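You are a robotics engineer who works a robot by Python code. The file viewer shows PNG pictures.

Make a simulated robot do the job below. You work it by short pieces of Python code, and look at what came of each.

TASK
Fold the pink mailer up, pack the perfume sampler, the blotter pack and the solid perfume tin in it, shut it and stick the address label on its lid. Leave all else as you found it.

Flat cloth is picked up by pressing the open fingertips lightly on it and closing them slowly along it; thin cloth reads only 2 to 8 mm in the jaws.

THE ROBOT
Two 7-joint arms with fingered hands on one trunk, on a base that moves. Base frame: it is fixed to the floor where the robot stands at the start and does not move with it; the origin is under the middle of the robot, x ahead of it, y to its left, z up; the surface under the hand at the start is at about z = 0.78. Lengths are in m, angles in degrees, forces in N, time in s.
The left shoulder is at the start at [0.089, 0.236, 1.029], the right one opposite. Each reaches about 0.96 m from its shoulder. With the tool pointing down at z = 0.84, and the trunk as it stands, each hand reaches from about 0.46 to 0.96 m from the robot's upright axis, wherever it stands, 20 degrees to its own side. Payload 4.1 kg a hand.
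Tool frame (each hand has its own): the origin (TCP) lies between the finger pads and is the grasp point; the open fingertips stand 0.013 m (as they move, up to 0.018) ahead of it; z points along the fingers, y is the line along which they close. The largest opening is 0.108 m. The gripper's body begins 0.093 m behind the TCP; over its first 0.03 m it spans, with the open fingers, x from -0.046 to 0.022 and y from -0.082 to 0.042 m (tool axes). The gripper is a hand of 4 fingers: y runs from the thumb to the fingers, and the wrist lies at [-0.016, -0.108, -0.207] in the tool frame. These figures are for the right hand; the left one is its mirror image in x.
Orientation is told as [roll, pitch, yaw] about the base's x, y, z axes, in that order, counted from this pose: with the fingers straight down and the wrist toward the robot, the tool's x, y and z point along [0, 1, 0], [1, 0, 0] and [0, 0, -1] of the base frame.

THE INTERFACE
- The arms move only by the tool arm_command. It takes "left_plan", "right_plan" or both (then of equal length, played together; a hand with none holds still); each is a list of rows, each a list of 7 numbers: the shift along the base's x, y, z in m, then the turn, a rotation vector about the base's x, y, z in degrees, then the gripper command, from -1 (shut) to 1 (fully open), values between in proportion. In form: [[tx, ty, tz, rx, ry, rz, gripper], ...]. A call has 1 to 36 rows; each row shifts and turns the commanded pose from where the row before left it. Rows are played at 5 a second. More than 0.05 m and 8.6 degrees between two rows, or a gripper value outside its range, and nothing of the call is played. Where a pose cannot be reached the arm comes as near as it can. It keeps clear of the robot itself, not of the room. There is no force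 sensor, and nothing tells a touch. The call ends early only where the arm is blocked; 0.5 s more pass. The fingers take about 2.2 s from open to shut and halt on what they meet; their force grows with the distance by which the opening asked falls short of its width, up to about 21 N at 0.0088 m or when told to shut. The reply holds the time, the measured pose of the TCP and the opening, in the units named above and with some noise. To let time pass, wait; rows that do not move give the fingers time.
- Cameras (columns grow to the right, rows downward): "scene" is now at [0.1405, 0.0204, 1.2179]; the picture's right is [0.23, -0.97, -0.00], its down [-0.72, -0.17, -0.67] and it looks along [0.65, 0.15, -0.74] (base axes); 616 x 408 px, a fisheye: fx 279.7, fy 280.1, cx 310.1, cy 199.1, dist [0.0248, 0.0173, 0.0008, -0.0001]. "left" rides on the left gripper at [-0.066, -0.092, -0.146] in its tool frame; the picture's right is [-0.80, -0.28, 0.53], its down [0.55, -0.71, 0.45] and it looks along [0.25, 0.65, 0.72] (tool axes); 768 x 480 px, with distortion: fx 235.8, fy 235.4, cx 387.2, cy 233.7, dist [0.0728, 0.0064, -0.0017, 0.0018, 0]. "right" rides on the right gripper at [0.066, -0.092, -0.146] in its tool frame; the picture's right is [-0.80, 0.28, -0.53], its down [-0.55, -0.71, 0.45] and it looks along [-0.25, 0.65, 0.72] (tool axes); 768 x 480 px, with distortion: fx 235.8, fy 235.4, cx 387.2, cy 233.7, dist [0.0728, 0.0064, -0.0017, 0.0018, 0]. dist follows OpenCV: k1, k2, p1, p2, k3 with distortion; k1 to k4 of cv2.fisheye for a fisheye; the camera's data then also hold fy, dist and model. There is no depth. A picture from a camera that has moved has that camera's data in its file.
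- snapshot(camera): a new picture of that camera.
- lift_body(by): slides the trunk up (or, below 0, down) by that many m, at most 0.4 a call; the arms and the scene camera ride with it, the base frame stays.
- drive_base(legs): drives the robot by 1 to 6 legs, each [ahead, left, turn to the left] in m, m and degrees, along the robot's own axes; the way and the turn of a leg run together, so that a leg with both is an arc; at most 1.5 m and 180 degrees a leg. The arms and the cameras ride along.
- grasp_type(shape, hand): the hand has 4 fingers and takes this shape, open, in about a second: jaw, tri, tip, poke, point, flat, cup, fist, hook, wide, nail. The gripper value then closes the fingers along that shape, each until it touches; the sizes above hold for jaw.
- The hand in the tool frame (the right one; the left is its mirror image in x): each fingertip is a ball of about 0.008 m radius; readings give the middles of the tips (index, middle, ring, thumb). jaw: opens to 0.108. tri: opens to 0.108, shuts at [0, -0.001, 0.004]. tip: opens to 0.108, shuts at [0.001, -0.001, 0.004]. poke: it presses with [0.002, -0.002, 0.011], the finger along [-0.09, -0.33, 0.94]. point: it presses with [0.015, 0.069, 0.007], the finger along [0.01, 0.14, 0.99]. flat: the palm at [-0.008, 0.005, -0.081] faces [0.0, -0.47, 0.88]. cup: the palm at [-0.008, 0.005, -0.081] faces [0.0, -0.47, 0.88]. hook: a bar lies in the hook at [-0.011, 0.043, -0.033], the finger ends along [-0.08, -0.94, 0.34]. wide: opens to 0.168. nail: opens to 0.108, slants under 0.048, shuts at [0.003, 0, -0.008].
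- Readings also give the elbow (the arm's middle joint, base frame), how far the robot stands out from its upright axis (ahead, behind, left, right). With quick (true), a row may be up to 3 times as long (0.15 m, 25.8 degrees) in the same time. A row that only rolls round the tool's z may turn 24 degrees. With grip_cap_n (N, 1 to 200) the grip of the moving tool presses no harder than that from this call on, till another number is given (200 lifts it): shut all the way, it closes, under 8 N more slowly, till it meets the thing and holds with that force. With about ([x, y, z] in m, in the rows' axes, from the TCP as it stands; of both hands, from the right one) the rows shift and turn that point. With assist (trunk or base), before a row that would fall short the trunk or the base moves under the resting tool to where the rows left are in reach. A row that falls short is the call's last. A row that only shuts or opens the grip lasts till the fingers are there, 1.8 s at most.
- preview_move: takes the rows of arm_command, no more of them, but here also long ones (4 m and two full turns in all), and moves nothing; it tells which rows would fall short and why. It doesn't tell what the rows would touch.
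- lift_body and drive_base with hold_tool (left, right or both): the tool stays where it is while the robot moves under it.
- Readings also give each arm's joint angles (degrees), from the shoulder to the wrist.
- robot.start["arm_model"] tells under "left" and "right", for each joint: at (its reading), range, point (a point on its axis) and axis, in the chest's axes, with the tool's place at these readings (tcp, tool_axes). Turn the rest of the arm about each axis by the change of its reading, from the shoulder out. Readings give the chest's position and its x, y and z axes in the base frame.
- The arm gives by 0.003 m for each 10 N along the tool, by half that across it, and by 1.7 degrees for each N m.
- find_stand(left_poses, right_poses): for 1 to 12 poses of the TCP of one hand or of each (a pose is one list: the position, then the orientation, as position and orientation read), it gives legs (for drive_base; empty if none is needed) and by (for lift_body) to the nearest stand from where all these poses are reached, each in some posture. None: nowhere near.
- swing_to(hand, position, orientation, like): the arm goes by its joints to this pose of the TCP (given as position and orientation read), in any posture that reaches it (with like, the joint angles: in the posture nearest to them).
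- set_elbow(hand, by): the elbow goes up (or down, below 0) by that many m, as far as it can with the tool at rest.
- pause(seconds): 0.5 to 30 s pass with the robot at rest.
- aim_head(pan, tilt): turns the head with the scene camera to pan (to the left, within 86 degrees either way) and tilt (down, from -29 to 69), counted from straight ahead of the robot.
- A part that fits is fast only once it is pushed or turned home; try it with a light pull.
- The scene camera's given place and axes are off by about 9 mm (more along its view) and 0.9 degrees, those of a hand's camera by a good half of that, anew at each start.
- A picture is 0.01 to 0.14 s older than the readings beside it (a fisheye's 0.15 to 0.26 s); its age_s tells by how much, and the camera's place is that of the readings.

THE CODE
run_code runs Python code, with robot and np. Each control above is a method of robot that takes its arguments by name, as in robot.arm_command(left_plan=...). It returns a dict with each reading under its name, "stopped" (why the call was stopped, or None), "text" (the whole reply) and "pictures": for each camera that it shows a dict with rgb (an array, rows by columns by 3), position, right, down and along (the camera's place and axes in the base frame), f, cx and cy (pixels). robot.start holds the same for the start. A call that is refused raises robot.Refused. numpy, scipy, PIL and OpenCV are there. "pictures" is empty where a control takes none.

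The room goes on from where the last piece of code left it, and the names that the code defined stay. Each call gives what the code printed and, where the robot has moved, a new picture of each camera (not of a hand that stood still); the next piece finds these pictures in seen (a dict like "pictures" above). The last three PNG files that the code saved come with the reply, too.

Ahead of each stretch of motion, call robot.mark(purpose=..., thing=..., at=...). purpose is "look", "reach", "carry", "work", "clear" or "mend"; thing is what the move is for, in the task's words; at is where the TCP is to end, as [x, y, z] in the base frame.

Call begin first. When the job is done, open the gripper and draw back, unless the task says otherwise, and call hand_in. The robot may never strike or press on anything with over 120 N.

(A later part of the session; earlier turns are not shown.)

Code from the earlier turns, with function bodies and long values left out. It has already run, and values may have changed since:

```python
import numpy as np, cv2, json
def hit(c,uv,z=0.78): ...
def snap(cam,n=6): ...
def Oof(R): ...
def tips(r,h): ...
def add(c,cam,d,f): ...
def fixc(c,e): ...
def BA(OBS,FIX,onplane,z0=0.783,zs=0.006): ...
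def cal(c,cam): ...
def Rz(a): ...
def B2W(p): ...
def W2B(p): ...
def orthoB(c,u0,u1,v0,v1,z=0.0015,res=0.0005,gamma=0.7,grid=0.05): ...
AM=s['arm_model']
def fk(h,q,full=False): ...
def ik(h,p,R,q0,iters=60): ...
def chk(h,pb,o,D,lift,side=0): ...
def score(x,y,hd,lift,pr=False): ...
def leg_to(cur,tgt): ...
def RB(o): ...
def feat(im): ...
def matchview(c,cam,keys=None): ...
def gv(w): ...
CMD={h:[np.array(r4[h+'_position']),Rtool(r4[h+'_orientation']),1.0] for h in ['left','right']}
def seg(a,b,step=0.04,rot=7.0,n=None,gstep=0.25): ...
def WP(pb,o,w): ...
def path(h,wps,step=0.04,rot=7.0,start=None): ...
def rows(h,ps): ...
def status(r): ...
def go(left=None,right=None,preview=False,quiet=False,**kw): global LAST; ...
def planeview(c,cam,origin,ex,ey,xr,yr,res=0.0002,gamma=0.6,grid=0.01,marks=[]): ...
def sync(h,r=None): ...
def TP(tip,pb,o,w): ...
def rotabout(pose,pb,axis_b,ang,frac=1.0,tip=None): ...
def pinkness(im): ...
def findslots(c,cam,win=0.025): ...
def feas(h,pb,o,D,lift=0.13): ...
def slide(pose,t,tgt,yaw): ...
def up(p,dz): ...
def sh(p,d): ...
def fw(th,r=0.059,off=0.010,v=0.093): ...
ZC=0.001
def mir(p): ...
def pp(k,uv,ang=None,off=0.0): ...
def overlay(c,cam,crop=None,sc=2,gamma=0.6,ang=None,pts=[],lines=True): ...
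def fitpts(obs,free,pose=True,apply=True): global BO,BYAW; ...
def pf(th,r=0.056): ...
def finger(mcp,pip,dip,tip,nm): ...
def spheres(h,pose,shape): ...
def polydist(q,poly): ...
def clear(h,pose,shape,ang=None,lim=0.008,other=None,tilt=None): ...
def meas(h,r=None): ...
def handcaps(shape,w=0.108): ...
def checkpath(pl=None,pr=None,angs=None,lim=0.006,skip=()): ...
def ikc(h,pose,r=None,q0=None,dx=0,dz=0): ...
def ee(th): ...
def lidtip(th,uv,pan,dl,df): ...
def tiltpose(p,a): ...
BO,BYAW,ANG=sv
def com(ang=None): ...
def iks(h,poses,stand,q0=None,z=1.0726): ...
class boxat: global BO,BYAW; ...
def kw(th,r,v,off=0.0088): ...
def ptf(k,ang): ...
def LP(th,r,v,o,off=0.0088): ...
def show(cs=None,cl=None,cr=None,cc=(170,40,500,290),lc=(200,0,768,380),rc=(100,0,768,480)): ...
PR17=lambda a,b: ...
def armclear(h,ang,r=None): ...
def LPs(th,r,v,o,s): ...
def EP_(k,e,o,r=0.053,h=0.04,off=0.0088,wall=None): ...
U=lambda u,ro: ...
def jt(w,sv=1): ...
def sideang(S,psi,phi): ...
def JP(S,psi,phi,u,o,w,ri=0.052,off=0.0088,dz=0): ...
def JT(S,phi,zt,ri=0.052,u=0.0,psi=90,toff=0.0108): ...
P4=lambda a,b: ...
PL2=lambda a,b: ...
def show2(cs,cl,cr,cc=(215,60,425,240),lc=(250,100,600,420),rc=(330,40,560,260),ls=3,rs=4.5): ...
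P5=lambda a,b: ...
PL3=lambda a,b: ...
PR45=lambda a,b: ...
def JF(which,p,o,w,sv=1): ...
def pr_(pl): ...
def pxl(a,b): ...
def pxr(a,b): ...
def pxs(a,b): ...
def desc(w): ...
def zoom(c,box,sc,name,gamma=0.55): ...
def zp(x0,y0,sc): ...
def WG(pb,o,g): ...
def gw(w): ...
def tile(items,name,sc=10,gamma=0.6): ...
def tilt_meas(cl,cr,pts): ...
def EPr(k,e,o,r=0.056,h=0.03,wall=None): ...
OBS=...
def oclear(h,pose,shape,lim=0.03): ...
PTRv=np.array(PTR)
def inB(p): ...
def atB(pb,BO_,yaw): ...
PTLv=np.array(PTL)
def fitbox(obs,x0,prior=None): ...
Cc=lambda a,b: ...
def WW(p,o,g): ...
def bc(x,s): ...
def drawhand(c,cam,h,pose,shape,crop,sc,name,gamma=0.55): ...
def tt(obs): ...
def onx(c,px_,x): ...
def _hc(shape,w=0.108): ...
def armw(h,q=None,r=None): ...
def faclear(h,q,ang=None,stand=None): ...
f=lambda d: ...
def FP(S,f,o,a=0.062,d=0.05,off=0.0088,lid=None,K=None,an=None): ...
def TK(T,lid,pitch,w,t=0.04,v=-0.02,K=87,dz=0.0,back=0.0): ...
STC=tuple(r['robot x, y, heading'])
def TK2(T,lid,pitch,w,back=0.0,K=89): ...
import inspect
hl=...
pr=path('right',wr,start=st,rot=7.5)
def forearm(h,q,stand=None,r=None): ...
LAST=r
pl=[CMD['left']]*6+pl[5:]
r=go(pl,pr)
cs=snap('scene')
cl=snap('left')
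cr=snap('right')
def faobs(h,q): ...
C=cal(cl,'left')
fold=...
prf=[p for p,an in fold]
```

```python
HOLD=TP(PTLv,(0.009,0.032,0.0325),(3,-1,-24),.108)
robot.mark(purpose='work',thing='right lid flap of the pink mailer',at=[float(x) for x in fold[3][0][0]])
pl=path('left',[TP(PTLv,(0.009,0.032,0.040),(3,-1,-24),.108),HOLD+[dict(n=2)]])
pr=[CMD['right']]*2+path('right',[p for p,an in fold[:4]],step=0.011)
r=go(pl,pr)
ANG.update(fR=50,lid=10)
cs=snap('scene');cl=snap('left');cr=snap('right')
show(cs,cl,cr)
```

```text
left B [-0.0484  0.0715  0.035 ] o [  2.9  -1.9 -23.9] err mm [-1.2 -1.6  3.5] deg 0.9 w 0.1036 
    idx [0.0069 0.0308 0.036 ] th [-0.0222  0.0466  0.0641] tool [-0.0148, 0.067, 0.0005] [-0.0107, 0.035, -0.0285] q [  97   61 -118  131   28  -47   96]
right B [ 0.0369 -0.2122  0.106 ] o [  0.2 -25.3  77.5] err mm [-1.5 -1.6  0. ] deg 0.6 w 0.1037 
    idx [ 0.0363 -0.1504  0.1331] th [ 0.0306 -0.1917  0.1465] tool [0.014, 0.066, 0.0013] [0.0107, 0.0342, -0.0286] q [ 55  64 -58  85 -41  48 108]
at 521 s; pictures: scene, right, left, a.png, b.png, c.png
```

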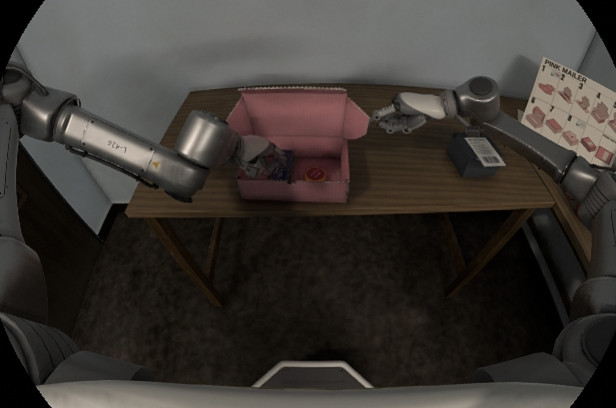

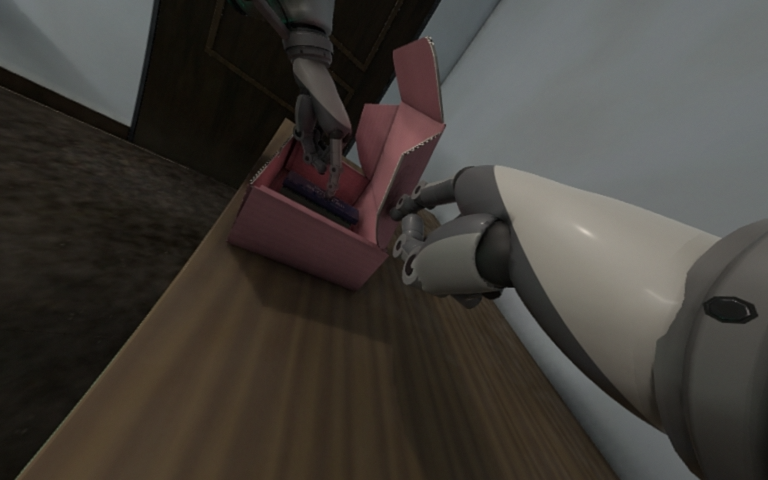

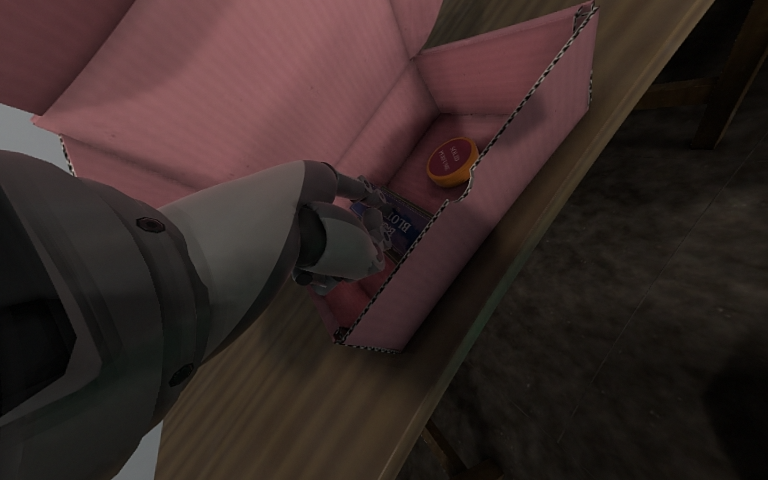

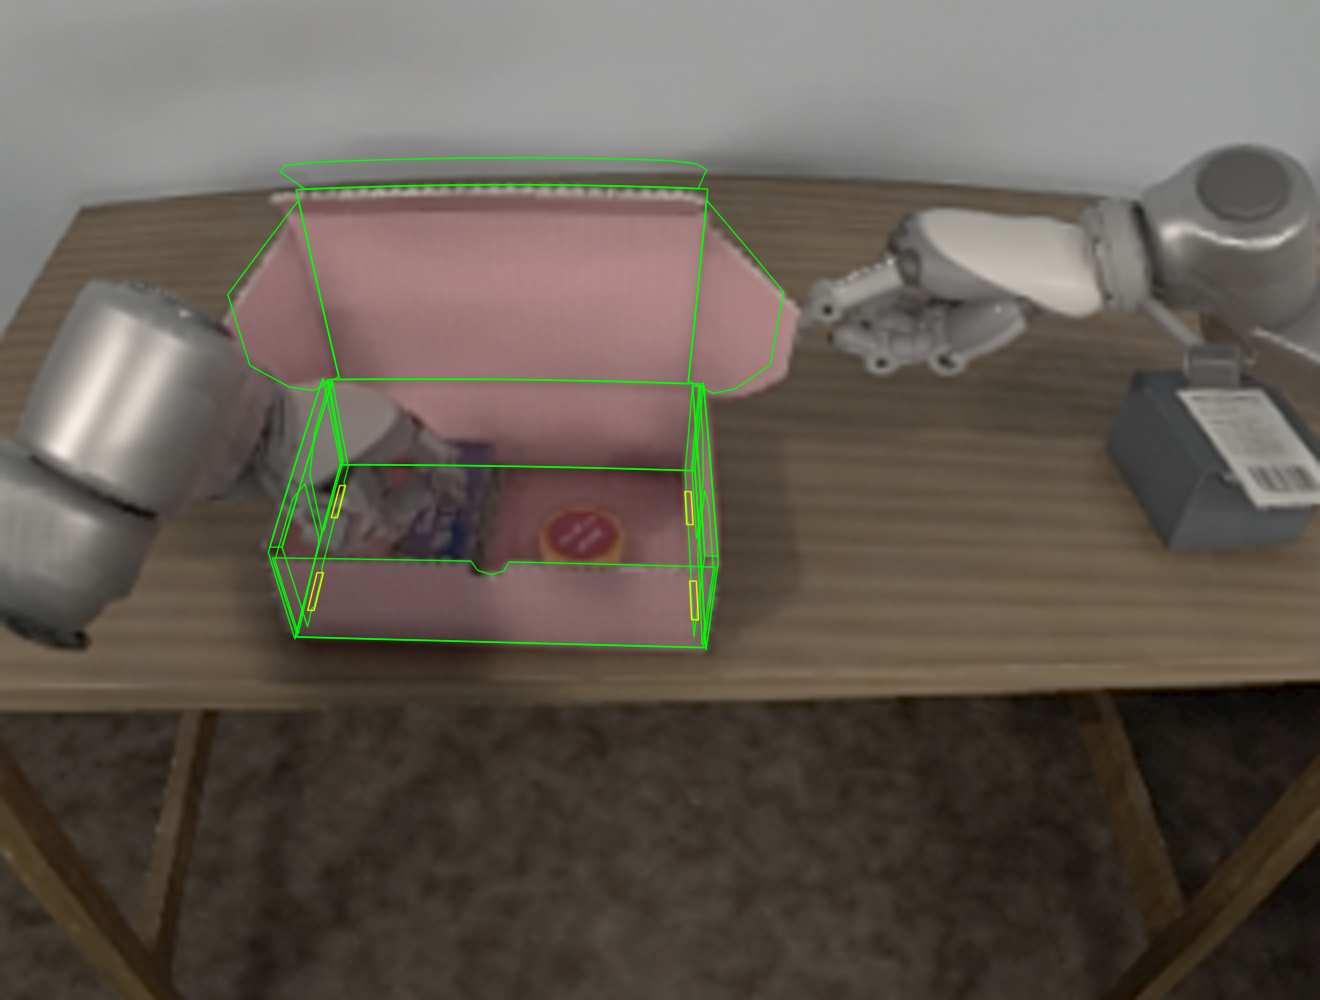

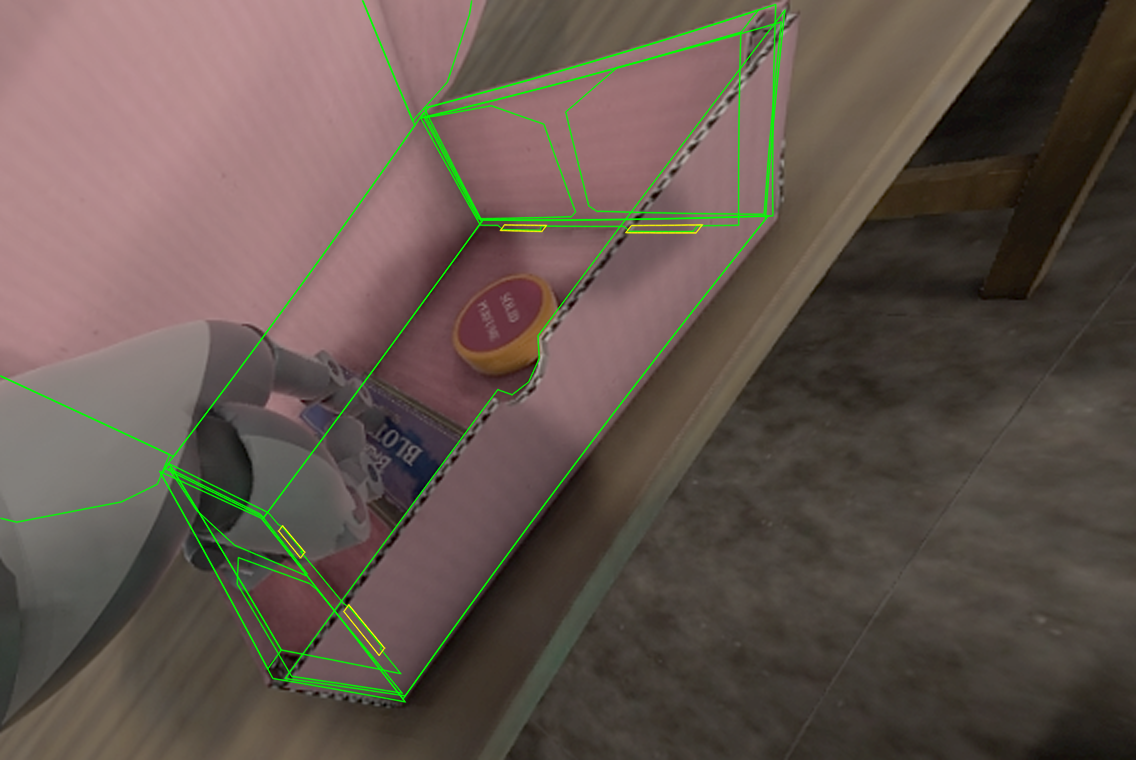

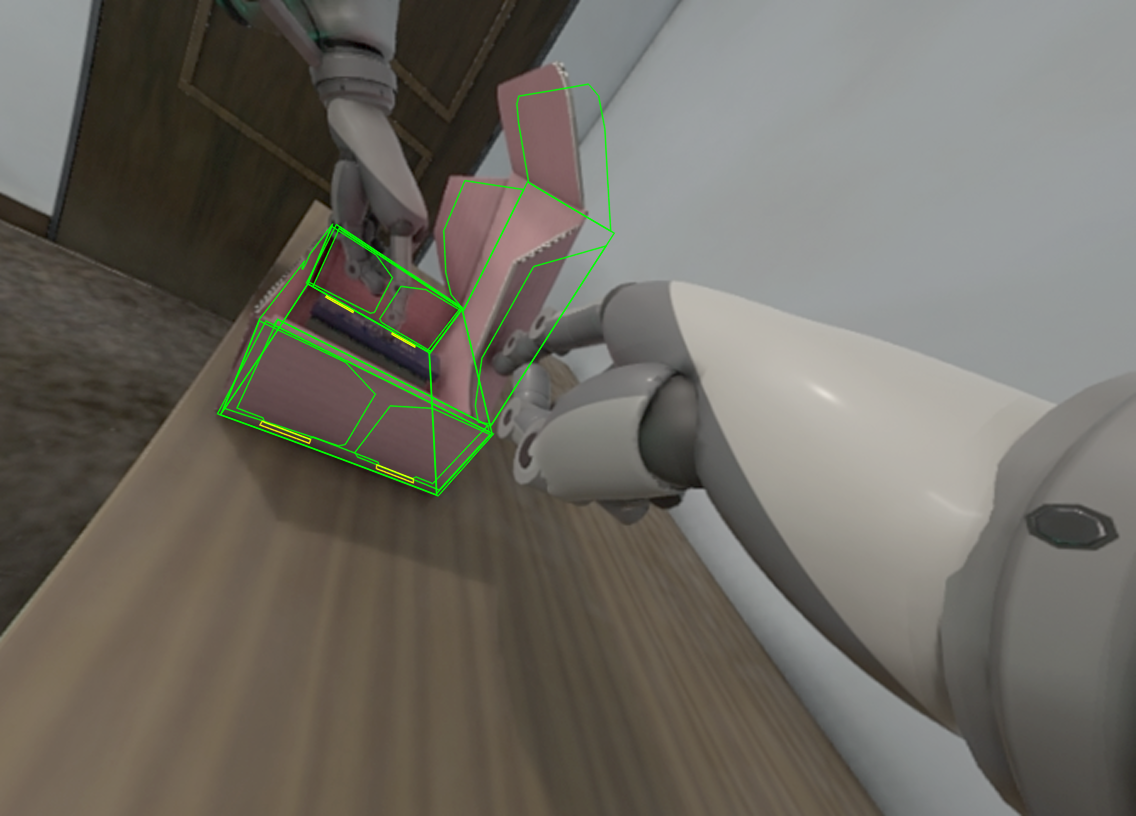

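```python
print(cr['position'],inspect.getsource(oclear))
a=zp(200,0,2); b=zp(170,40,4); c=zp(100,0,1.7)
obs=[(cl,'left','base',(-0.0775,0.1195),a(402,708)),(cl,'left','base',(-0.0775,-0.1195),a(783,207)),(cl,'left','F',(-0.1475,0.01),a(498,401)),
(cr,'right','base',(-0.0775,-0.1205),c(217,412)),(cr,'right','base',(0.0775,-0.1205),c(437,493)),(cr,'right','T',(0.2965,-0.105),c(583,211)),(cr,'right','fR',(0.267,-0.1715),c(514,263)),(cr,'right','fL',(0.267,0.1715),c(449,177)),
(cs,'scene','fR',(0.267,-0.1715),b(798,308)),(cs,'scene','base',(-0.0775,-0.1195),b(706,652)),(cs,'scene','T',(0.2965,-0.105),b(700,214))]
fitpts(obs,['lid','fR','F'])
show(cs,None,cr)
```

```text
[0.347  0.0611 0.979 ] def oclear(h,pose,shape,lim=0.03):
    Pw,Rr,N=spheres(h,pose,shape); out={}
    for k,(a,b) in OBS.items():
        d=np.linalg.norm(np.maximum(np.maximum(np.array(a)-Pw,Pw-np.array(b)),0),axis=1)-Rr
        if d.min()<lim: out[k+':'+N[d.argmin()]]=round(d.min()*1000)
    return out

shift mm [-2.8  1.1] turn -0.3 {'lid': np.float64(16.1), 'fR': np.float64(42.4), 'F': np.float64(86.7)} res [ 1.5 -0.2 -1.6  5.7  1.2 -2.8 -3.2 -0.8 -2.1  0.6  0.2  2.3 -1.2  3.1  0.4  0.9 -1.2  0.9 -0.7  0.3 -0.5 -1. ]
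at 521 s; pictures: a.png, c.png
```

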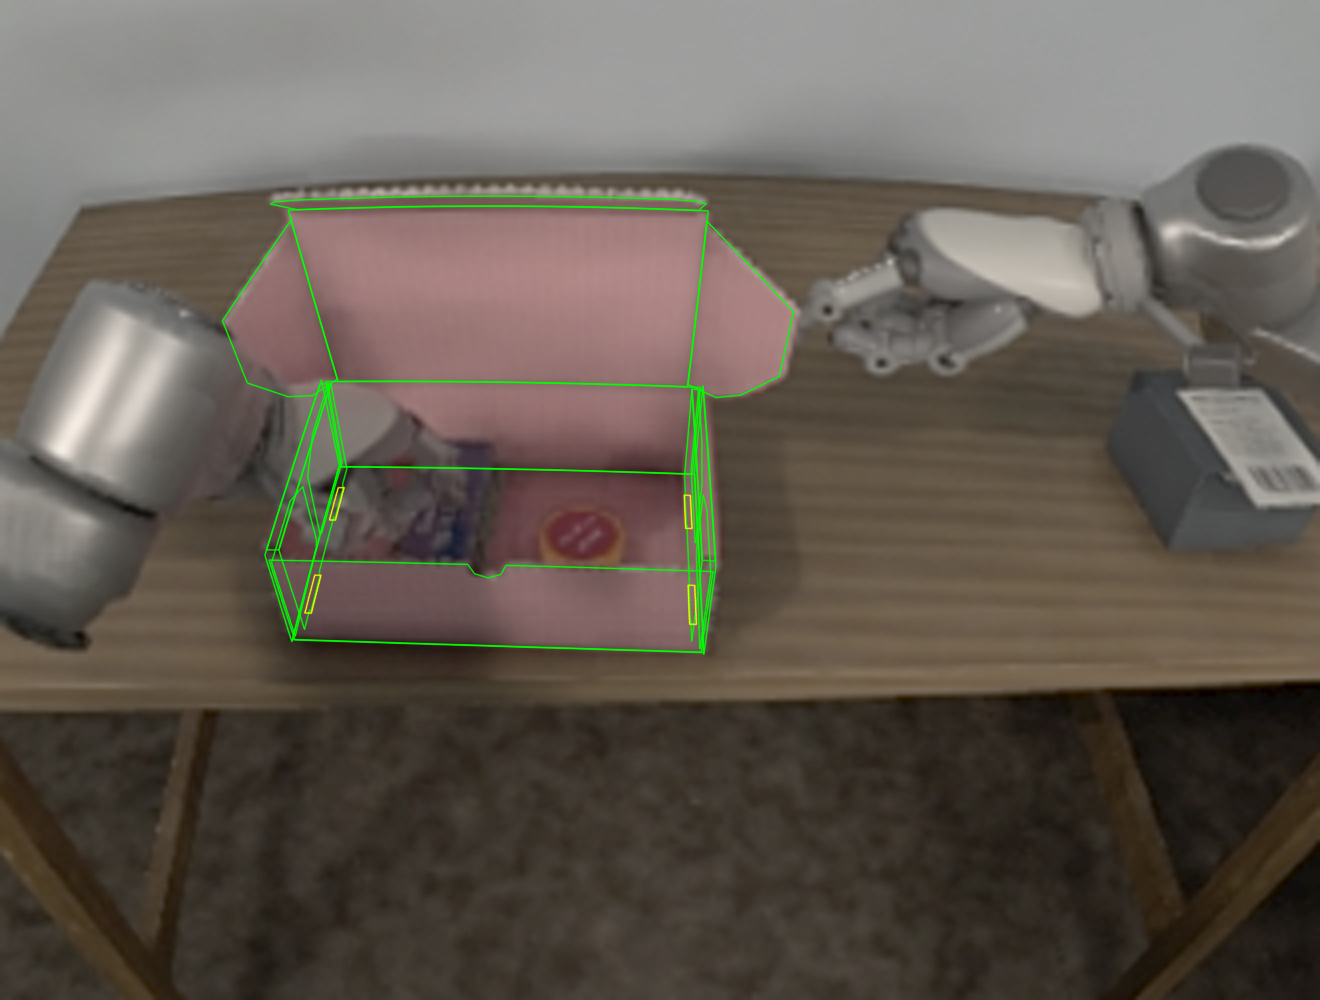

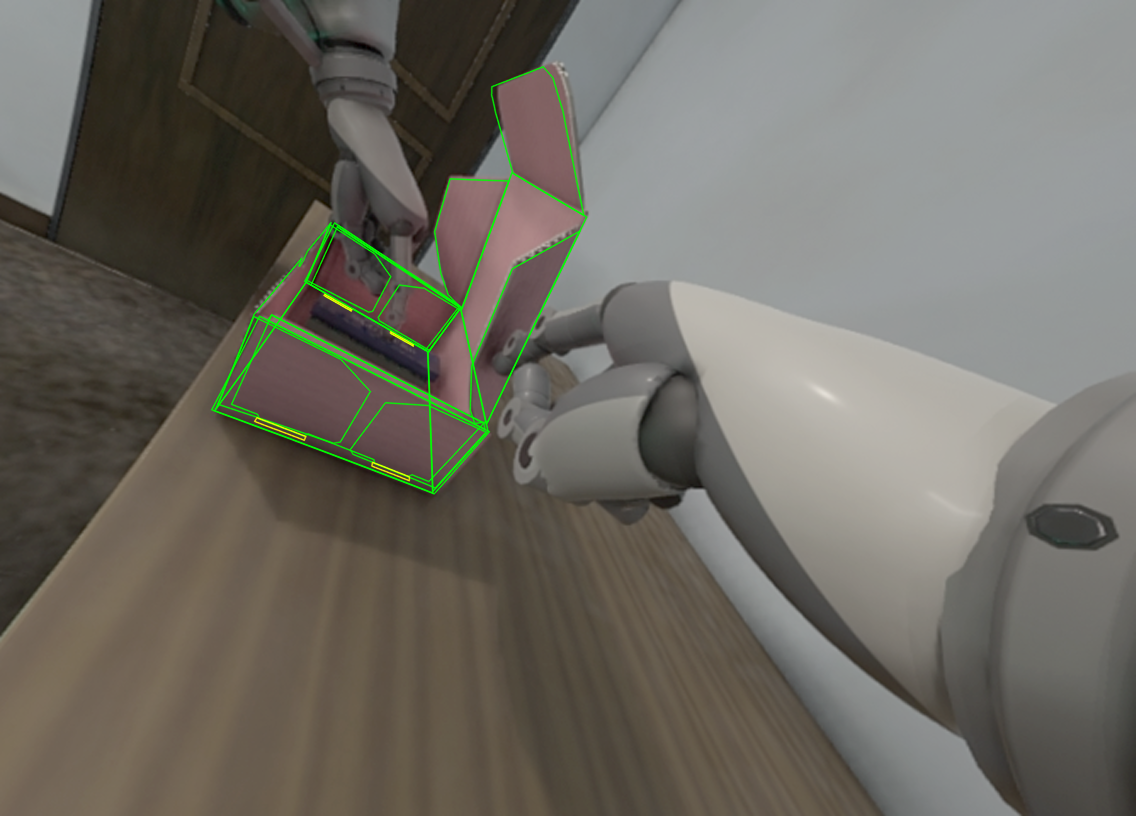

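```python
def onpanel(k,pb,ang=None):
    R,t=ptf(k,ang or ANG); q=(np.array(pb)-t)@R; return q-[0,0,ZC]
print(onpanel('fR',W2B(tips(LAST,'right'))[0]))
fold2=[FP('R',f,(0,pt,y),a=0.072,d=d,lid=l) for f,pt,y,d,l in [(60,-25,-76,.043,15),(78,-25,-73,.043,13),(95,-26,-70,.043,11),(112,-28,-66,.043,9)]]
prf=[p for p,an in fold2]
for (p,an),q in zip(fold2,iks('right',prf,STC)): print(W2B(p[0]+p[1]@PTRv),q,faobs('right',q[0]),clear('right',p,'point',an,lim=0.012,other=('left',CMD['left'],'point')))
robot.mark(purpose='work',thing='right lid flap of the pink mailer',at=[float(x) for x in prf[-1][0]])
r=go(right=path('right',prf,step=0.011))
ANG.update(fR=108,lid=9)
cs=snap('scene');cl=snap('left');cr=snap('right')
show(cs,cl,cr)
```

```text
[ 0.2163 -0.1542 -0.0126]
[ 0.0285 -0.1391  0.1339] (array([ 57,  67, -64,  89, -38,  41, 108]), np.float64(0.0), 54, array([ 0.12, -0.17,  1.03])) {'disp': 71, 'label': 74} {'fR:i3': 2, 'fR:i2': 6}
[ 0.0234 -0.1275  0.1341] (array([ 60,  69, -70,  94, -35,  34, 109]), np.float64(0.0), 49, array([ 0.11, -0.18,  1.05])) {'disp': 74, 'label': 78} {'fR:i3': 2, 'fR:i2': 7}
[ 0.0223 -0.115   0.1353] (array([ 63,  70, -75,  99, -32,  26, 108]), np.float64(0.0), 45, array([ 0.11, -0.18,  1.07])) {'disp': 83, 'label': 88} {'fR:i3': 2, 'fR:i2': 7}
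[ 0.025  -0.1021  0.1373] (array([ 65,  71, -80, 103, -27,  16, 106]), np.float64(0.0), 40, array([ 0.12, -0.18,  1.07])) {'disp': 87, 'label': 89} {'fR:i3': 1, 'fR:i2': 7}
left B [-0.0459  0.0706  0.0346] o [  2.9  -1.9 -23.6] err mm [-1.1 -1.2  3.1] deg 0.9 w 0.1036 
    idx [0.0111 0.0297 0.0359] th [-0.0195  0.0459  0.0637] tool [-0.0148, 0.0686, 0.0002] [-0.0107, 0.035, -0.0285] q [  97   61 -118  131   28  -47   96]
right B [ 0.0134 -0.1668  0.1053] o [  0.  -27.9  65.7] err mm [-0.8 -3.   1. ] deg 0.3 w 0.0001 
    idx [ 0.0242 -0.1063  0.1359] th [ 0.0106 -0.147   0.1466] tool [0.015, 0.067, 0.0008] [0.0107, 0.0342, -0.0286] q [ 56  68 -64 101 -51  24 126]
at 523 s; pictures: scene, right, a.png, b.png, c.png
```

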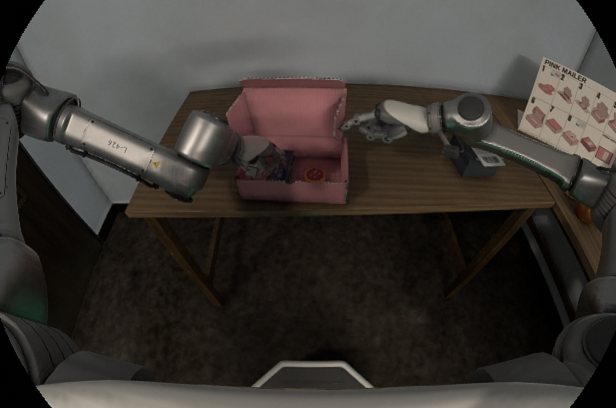

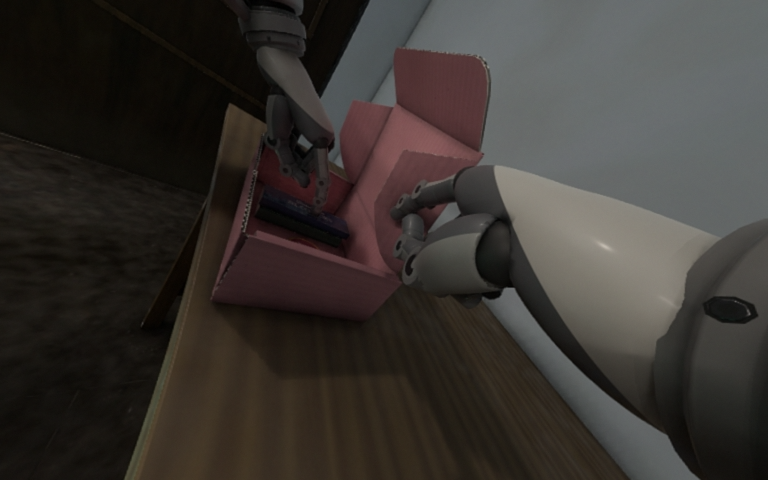

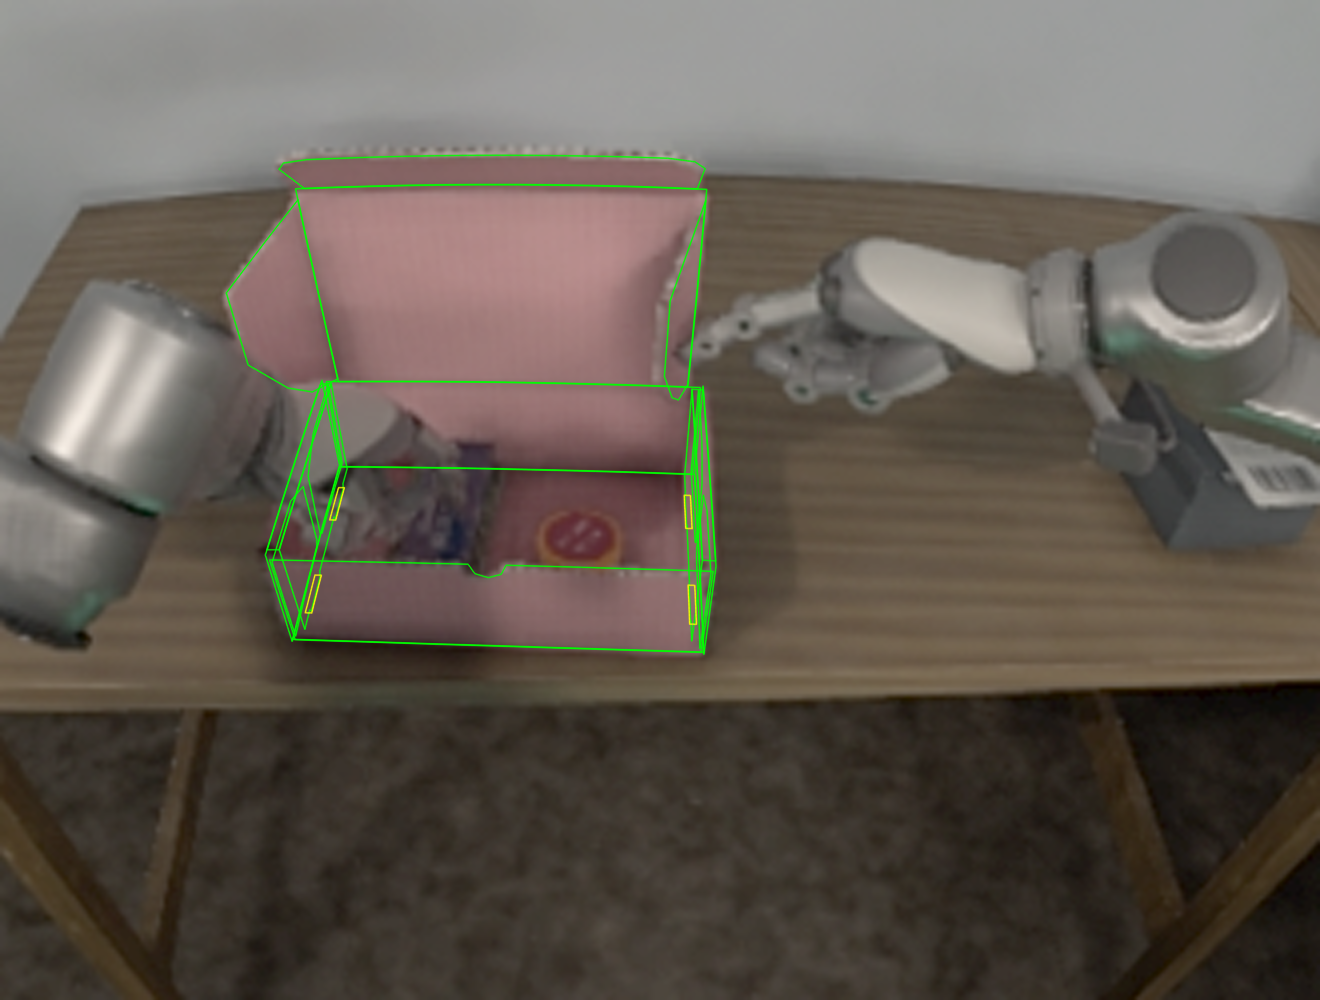

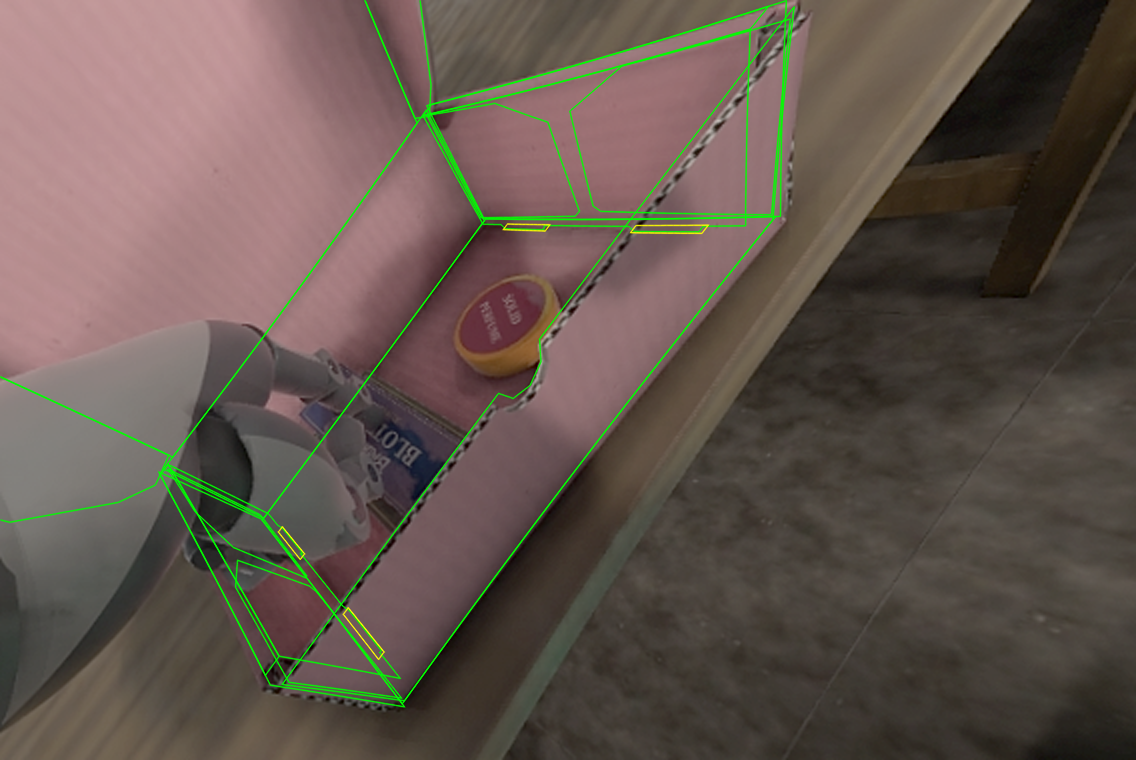

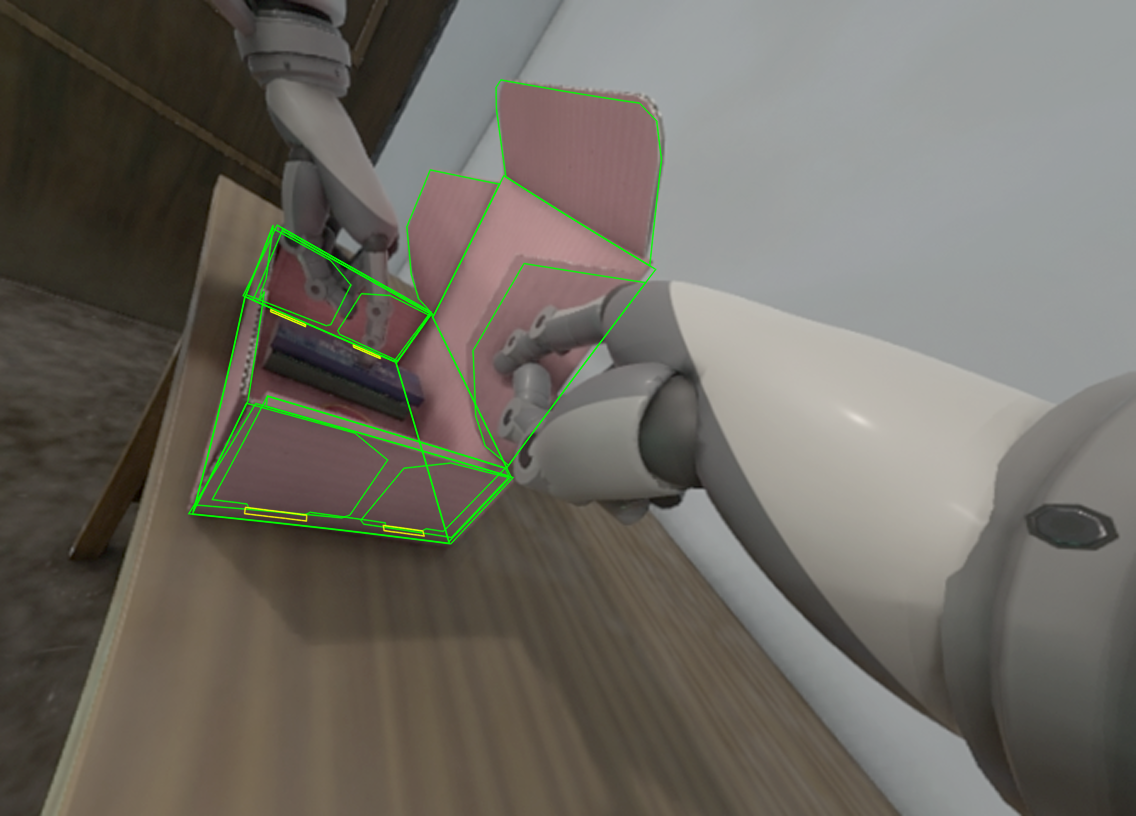

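```python
print(np.array(AM['right']['range']).tolist())
ANG.update(lid=8)
an0=dict(ANG); an0.update(fR=60,lid=8)
wl=[TP(PTLv,(0.007,0.032,0.05),(3,-1,-24),.108),TP(PTLv,(-0.02,0.055,0.10),(3,-6,-32),.108),TP(PTLv,(-0.04,0.135,0.15),(1,-18,-50),.108),TP(PTLv,(-0.012,0.18,0.172),(0,-25,-64),.108),FP('L',57,(0,-27,-68),a=0.106,d=0.038,off=0.02,lid=8)[0]]
wr=[FP('R',f,(0,pt,y),a=a_,d=d,lid=8,off=off)[0] for f,pt,y,d,a_,off in [(85,-27,-67,.043,0.072,.0088),(60,-27,-68,.043,0.074,.014),(58,-27,-68,.038,0.106,.02)]]
pr=path('right',wr,step=0.016)
pl=[CMD['left']]*3+path('left',wl,step=0.035)
print(len(pl),len(pr))
checkpath(pl,pr,[dict(fR=60,lid=8)],lim=0.012)
for p,q in zip(pl[3:],iks('left',pl[3:],STC)): print(q,faclear('left',q[0],an0,STC))
def both(f,lid,pt=-27,y=-68,a=0.106,d=0.035,dz=0.0):
    pL,an=FP('L',f,(0,pt,y),a=a,d=d,lid=lid); pR,an=FP('R',f,(0,pt,y),a=a,d=d,lid=lid,an=an)
    pL[0]=pL[0]+[0,0,dz]; pR[0]=pR[0]+[0,0,dz]
    return pL,pR,an
K2=[both(70,9),both(88,11),both(102,14),both(102,25),both(102,36),both(101,47),both(100,58)]
qL=iks('left',[k[0] for k in K2],STC,q0=q[0].astype(float)); qR=iks('right',[k[1] for k in K2],STC)
for k,a,b in zip(K2,qL,qR):
    print(W2B(k[0][0]+k[0][1]@PTLv),a[0],a[2],b[0],b[2],faobs('right',b[0]),clear('left',k[0],'point',k[2],0.012),clear('right',k[1],'point',k[2],0.012))
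```

```text
[[-66.0, 170.0], [-23.0, 147.0], [-147.0, 147.0], [2.0, 144.0], [-164.0, 164.0], [-115.0, 115.0], [-172.0, 172.0]]
15 7
0 L {'F:t0': 1, 'F:t1': 5, 'sL:r2': 8, 'iL:r2': 8, 'sL:r3': 9, 'iL:r3': 9, 'eFL:r2': 12} R {'fR:i1': -10, 'fR:i2': -8, 'fR:t2': 3, 'fR:i3': 6}
1 L {'F:t0': 1, 'F:t1': 5, 'sL:r2': 8, 'iL:r2': 8, 'sL:r3': 9, 'iL:r3': 9, 'eFL:r2': 12} R {'fR:i2': -9, 'fR:i3': -4, 'fR:i1': -3}
2 L {'F:t0': 1, 'F:t1': 5, 'sL:r2': 8, 'iL:r2': 8, 'sL:r3': 9, 'iL:r3': 9, 'eFL:r2': 12} R {'fR:i3': -5, 'fR:i2': -2, 'fR:i1': 9}
3 L {} R {'fR:i3': 7, 'fR:i2': 10}
4 L {} R {'fR:i3': 9}
5 L {} R {'fR:i3': 12}
14 L {'fL:i3': 12} R {}
(array([ 83,  62, -97, 132,  37, -57,  80]), np.float64(0.0), 12, array([0.19, 0.85, 1.13])) ('T', 119)
(array([ 76,  67, -87, 135,  38, -57,  72]), np.float64(0.0), 8, array([0.17, 0.88, 1.11])) ('T', 137)
(array([ 72,  72, -82, 138,  40, -54,  65]), np.float64(0.0), 5, array([0.14, 0.9 , 1.11])) ('T', 160)
(array([ 68,  77, -78, 138,  42, -45,  57]), np.float64(0.0), 5, array([0.11, 0.93, 1.11])) ('T', 178)
(array([ 65,  83, -75, 137,  47, -36,  48]), np.float64(0.0), 6, array([0.08, 0.94, 1.12])) ('fL', 198)
(array([ 64,  88, -74, 136,  56, -27,  36]), np.float64(0.0), 7, array([0.05, 0.96, 1.13])) ('TABLE', 216)
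(array([ 65,  92, -74, 134,  75, -20,  16]), np.float64(0.0), 9, array([0.03, 0.96, 1.15])) ('TABLE', 231)
(array([ 63,  91, -66, 128, 106, -22, -15]), np.float64(0.0), 16, array([0.03, 0.96, 1.14])) ('fL', 242)
(array([ 47,  86, -44, 119, 119, -34, -32]), np.float64(0.0), 25, array([0.03, 0.96, 1.1 ])) ('TABLE', 239)
(array([ 35,  75, -22, 111, 119, -51, -37]), np.float64(0.0), 33, array([0.04, 0.96, 1.02])) ('TABLE', 195)
(array([ 37,  63, -16, 105, 111, -61, -36]), np.float64(0.0), 38, array([0.08, 0.92, 0.97])) ('TABLE', 141)
(array([ 40,  55, -14,  99, 107, -67, -37]), np.float64(0.0), 44, array([0.12, 0.89, 0.94])) ('TABLE', 115)
[0.0334 0.1302 0.1728] [ 38  54 -13 103 104 -67 -34] 40 [ 61  72 -68  97 -37  29 116] 46 {'disp': 106, 'label': 106} {'fL:i3': 0, 'fL:i2': 5} {'fR:i3': 2, 'fR:i2': 6}
[0.0252 0.12   0.1704] [ 37  53 -13 106 102 -66 -32] 38 [ 65  73 -75 101 -32  25 112] 43 {'disp': 107, 'label': 107} {'fL:i3': 0, 'fL:i2': 6} {'fR:i3': 2, 'fR:i2': 7}
[0.0188 0.1113 0.1672] [ 36  53 -13 108 101 -65 -30] 36 [ 68  73 -80 103 -28  21 108] 40 {'disp': 108, 'label': 109} {'fL:i3': 0, 'fL:i2': 6} {'fR:i3': 2, 'fR:i2': 7}
[0.0017 0.1113 0.1542] [ 33  53 -12 111 101 -64 -30] 32 [ 68  75 -83 107 -25  18 104] 37 {'disp': 107, 'label': 103} {'fL:i3': 0, 'fL:i2': 5} {'fR:i3': 2, 'fR:i2': 6}
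[-0.0126  0.1113  0.1381] [ 30  53 -11 113 100 -63 -30] 30 [ 66  75 -84 110 -23  15 101] 34 {'disp': 105, 'label': 98} {'fL:i3': 0, 'fL:i2': 5} {'fR:i3': 2, 'fR:i2': 6}
[-0.0235  0.112   0.1197] [ 27  53 -11 115  99 -62 -31] 29 [ 63  75 -84 112 -22  13  97] 32 {'disp': 105, 'label': 94} {'fL:i3': 0, 'fL:i2': 4} {'fR:i3': 2, 'fR:i2': 6}
[-0.0308  0.1126  0.0995] [ 24  53 -11 116  98 -61 -33] 28 [ 60  75 -83 112 -21  12  94] 31 {'disp': 102, 'label': 87} {'fL:i3': 0, 'fL:i2': 4} {'fR:i3': 2, 'fR:i2': 5}
at 523 s; pictures: none, as the robot has not moved
```

```python
robot.mark(purpose='reach',thing='both lid flaps of the pink mailer',at=[float(x) for x in pl[-1][0]])
pr2=pr[:4]+[pr[3]]*0+path('right',[wr[-1]+[dict(n=6)]],start=pr[3])
r=go(pl,pr2); print(r['left_elbow'],r['right_elbow'])
ANG.update(fR=60,lid=8)
cs=snap('scene');cl=snap('left');cr=snap('right')
show(cs,cl,cr)
```

```text
left B [0.0332 0.2082 0.1442] o [  0.  -27.1 -67.9] err mm [-1.8 -0.7  1. ] deg 0.1 w 0.0002 
    idx [0.0417 0.1472 0.1744] th [0.0302 0.1873 0.1855] tool [-0.0151, 0.0669, 0.0003] [-0.0107, 0.035, -0.0285] q [  97   77 -123   95   21   40   64]
right B [ 0.0327 -0.2108  0.1434] o [ -0.1 -27.3  67.9] err mm [-1.9 -1.   0.8] deg 0.3 w 0.1038 
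    idx [ 0.0414 -0.1488  0.174 ] th [ 0.0292 -0.1907  0.1845] tool [0.0153, 0.068, 0.0006] [0.0107, 0.0342, -0.0286] q [ 56  70 -59  95 -44  35 120]
[0.1231, 0.8946, 1.1938] [0.0997, -0.19, 1.0407]
at 527 s; pictures: scene, right, left, a.png, b.png, c.png
```

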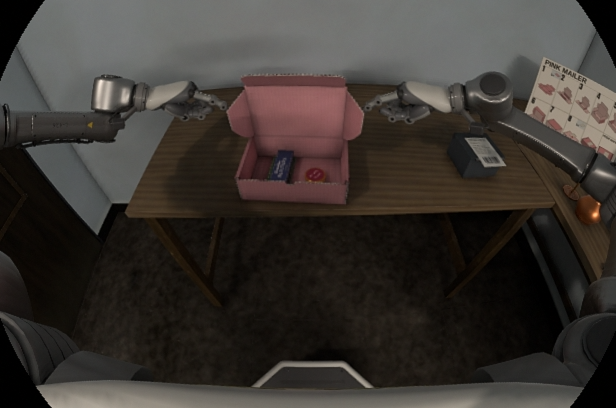

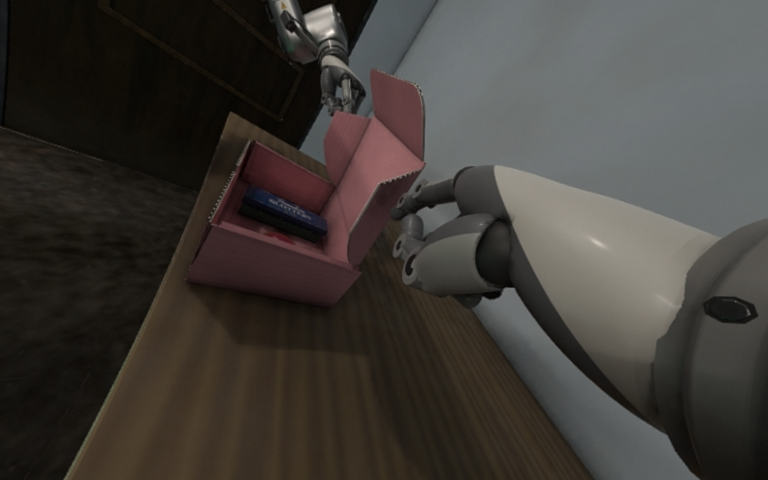

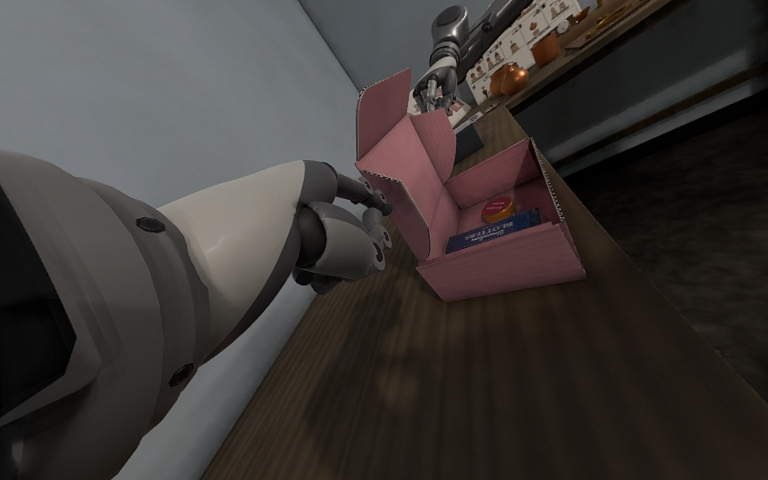

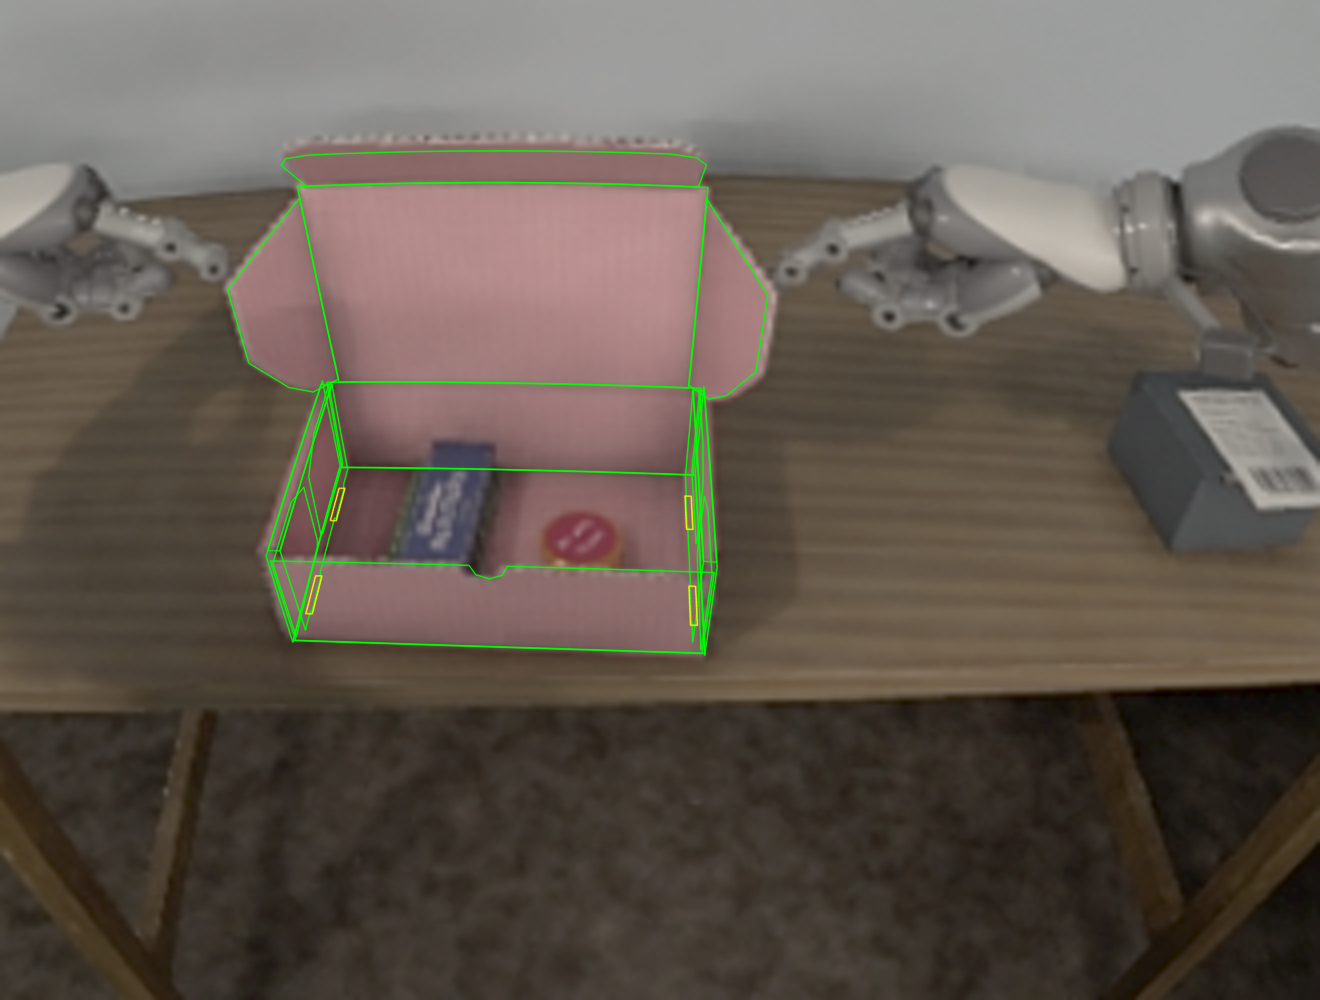

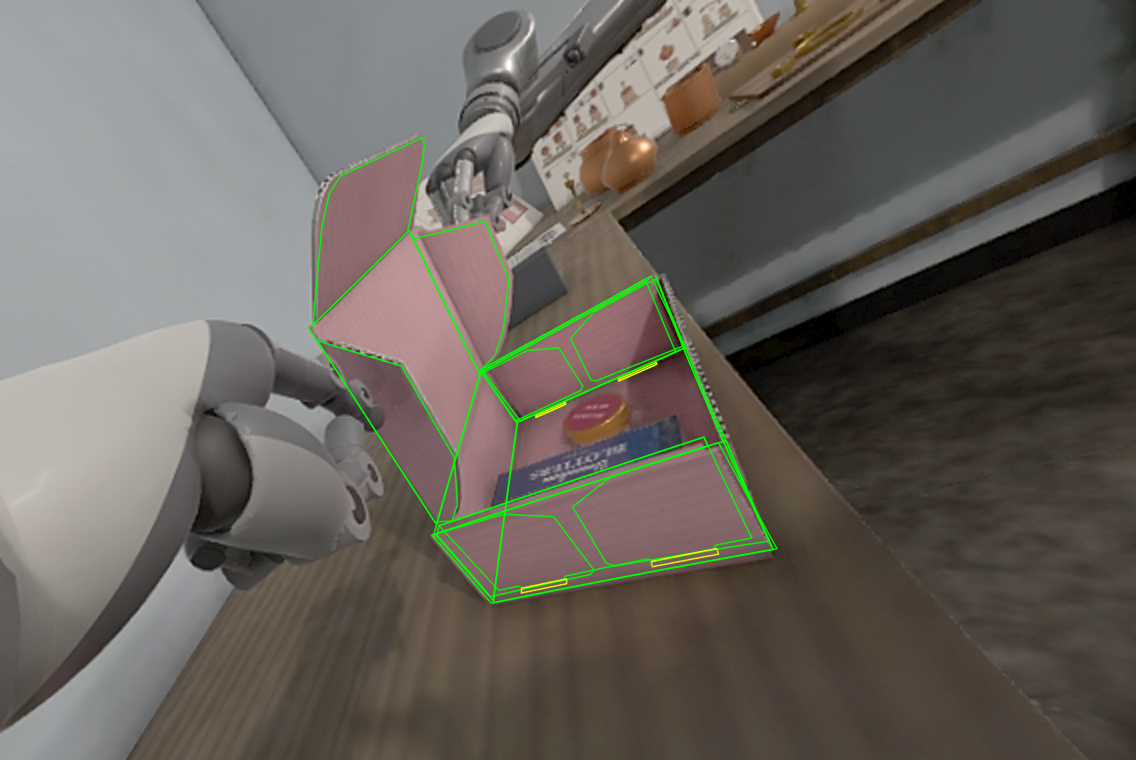

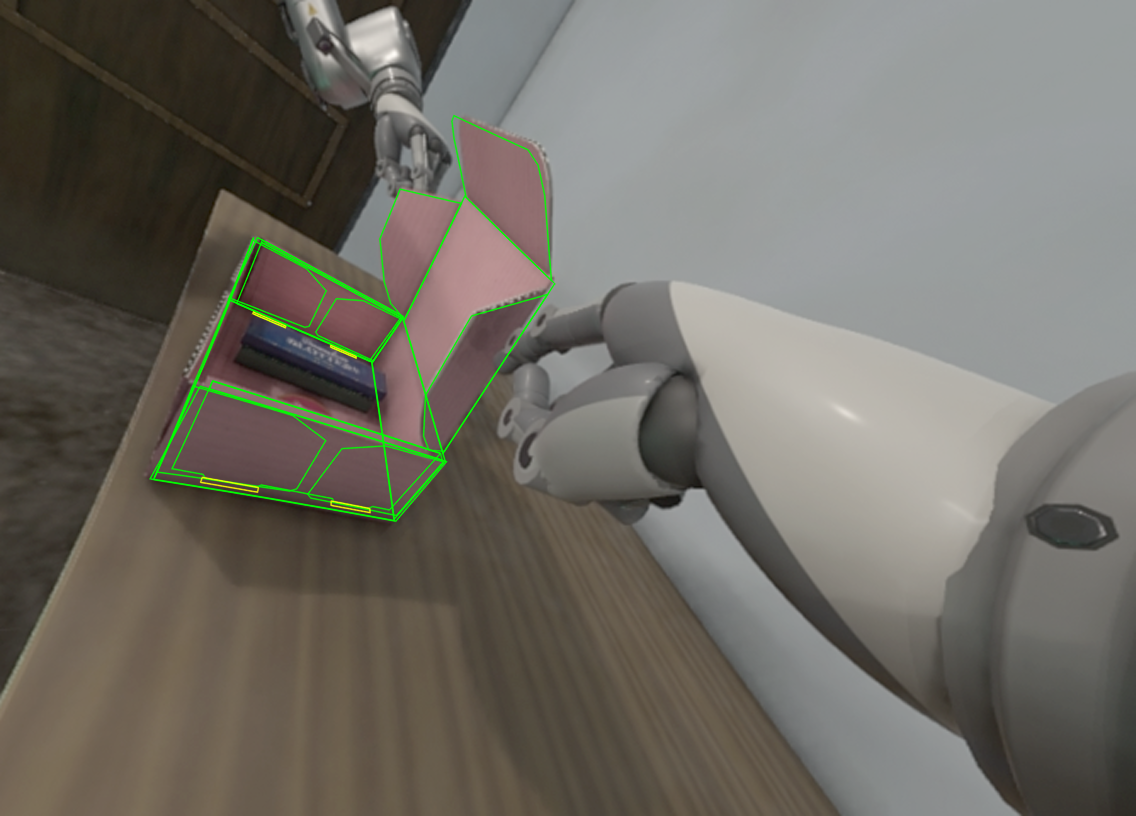

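```python
ANG.update(fR=56,T=41)
K2=[both(60,8,d=0.037),both(74,9,d=0.036),both(89,11),both(103,14),both(103,22)]
robot.mark(purpose='work',thing='lid and lid flaps of the pink mailer',at=[float(x) for x in K2[-1][1][0]])
pl=path('left',[k[0]+[dict(n=n)] for k,n in zip(K2,[1,1,1,2,2])]); pr=path('right',[k[1]+[dict(n=n)] for k,n in zip(K2,[1,1,1,2,2])])
r=go(pl,pr)
ANG.update(fR=103,fL=103,lid=22)
cs=snap('scene');cl=snap('left');cr=snap('right')
show(cs,cl,cr)
```

```text
left B [-0.0047  0.1719  0.1264] o [  0.  -27.1 -67.8] err mm [-1.8 -0.2 -0.2] deg 0.2 w 0.0002 
    idx [0.004  0.1092 0.1576] th [-0.0078  0.1511  0.1677] tool [-0.0156, 0.0688, 0.0002] [-0.0107, 0.035, -0.0285] q [  94   80 -120  106   21   30   60]
right B [-0.003  -0.174   0.1276] o [ -0.1 -27.4  67.9] err mm [-0.2 -0.7  1.5] deg 0.4 w 0.0 
    idx [ 0.0057 -0.1121  0.1583] th [-0.0065 -0.1541  0.1687] tool [0.0153, 0.068, 0.0006] [0.0107, 0.0342, -0.0286] q [ 57  71 -63 103 -49  27 126]
at 530 s; pictures: scene, right, left, a.png, b.png, c.png
```

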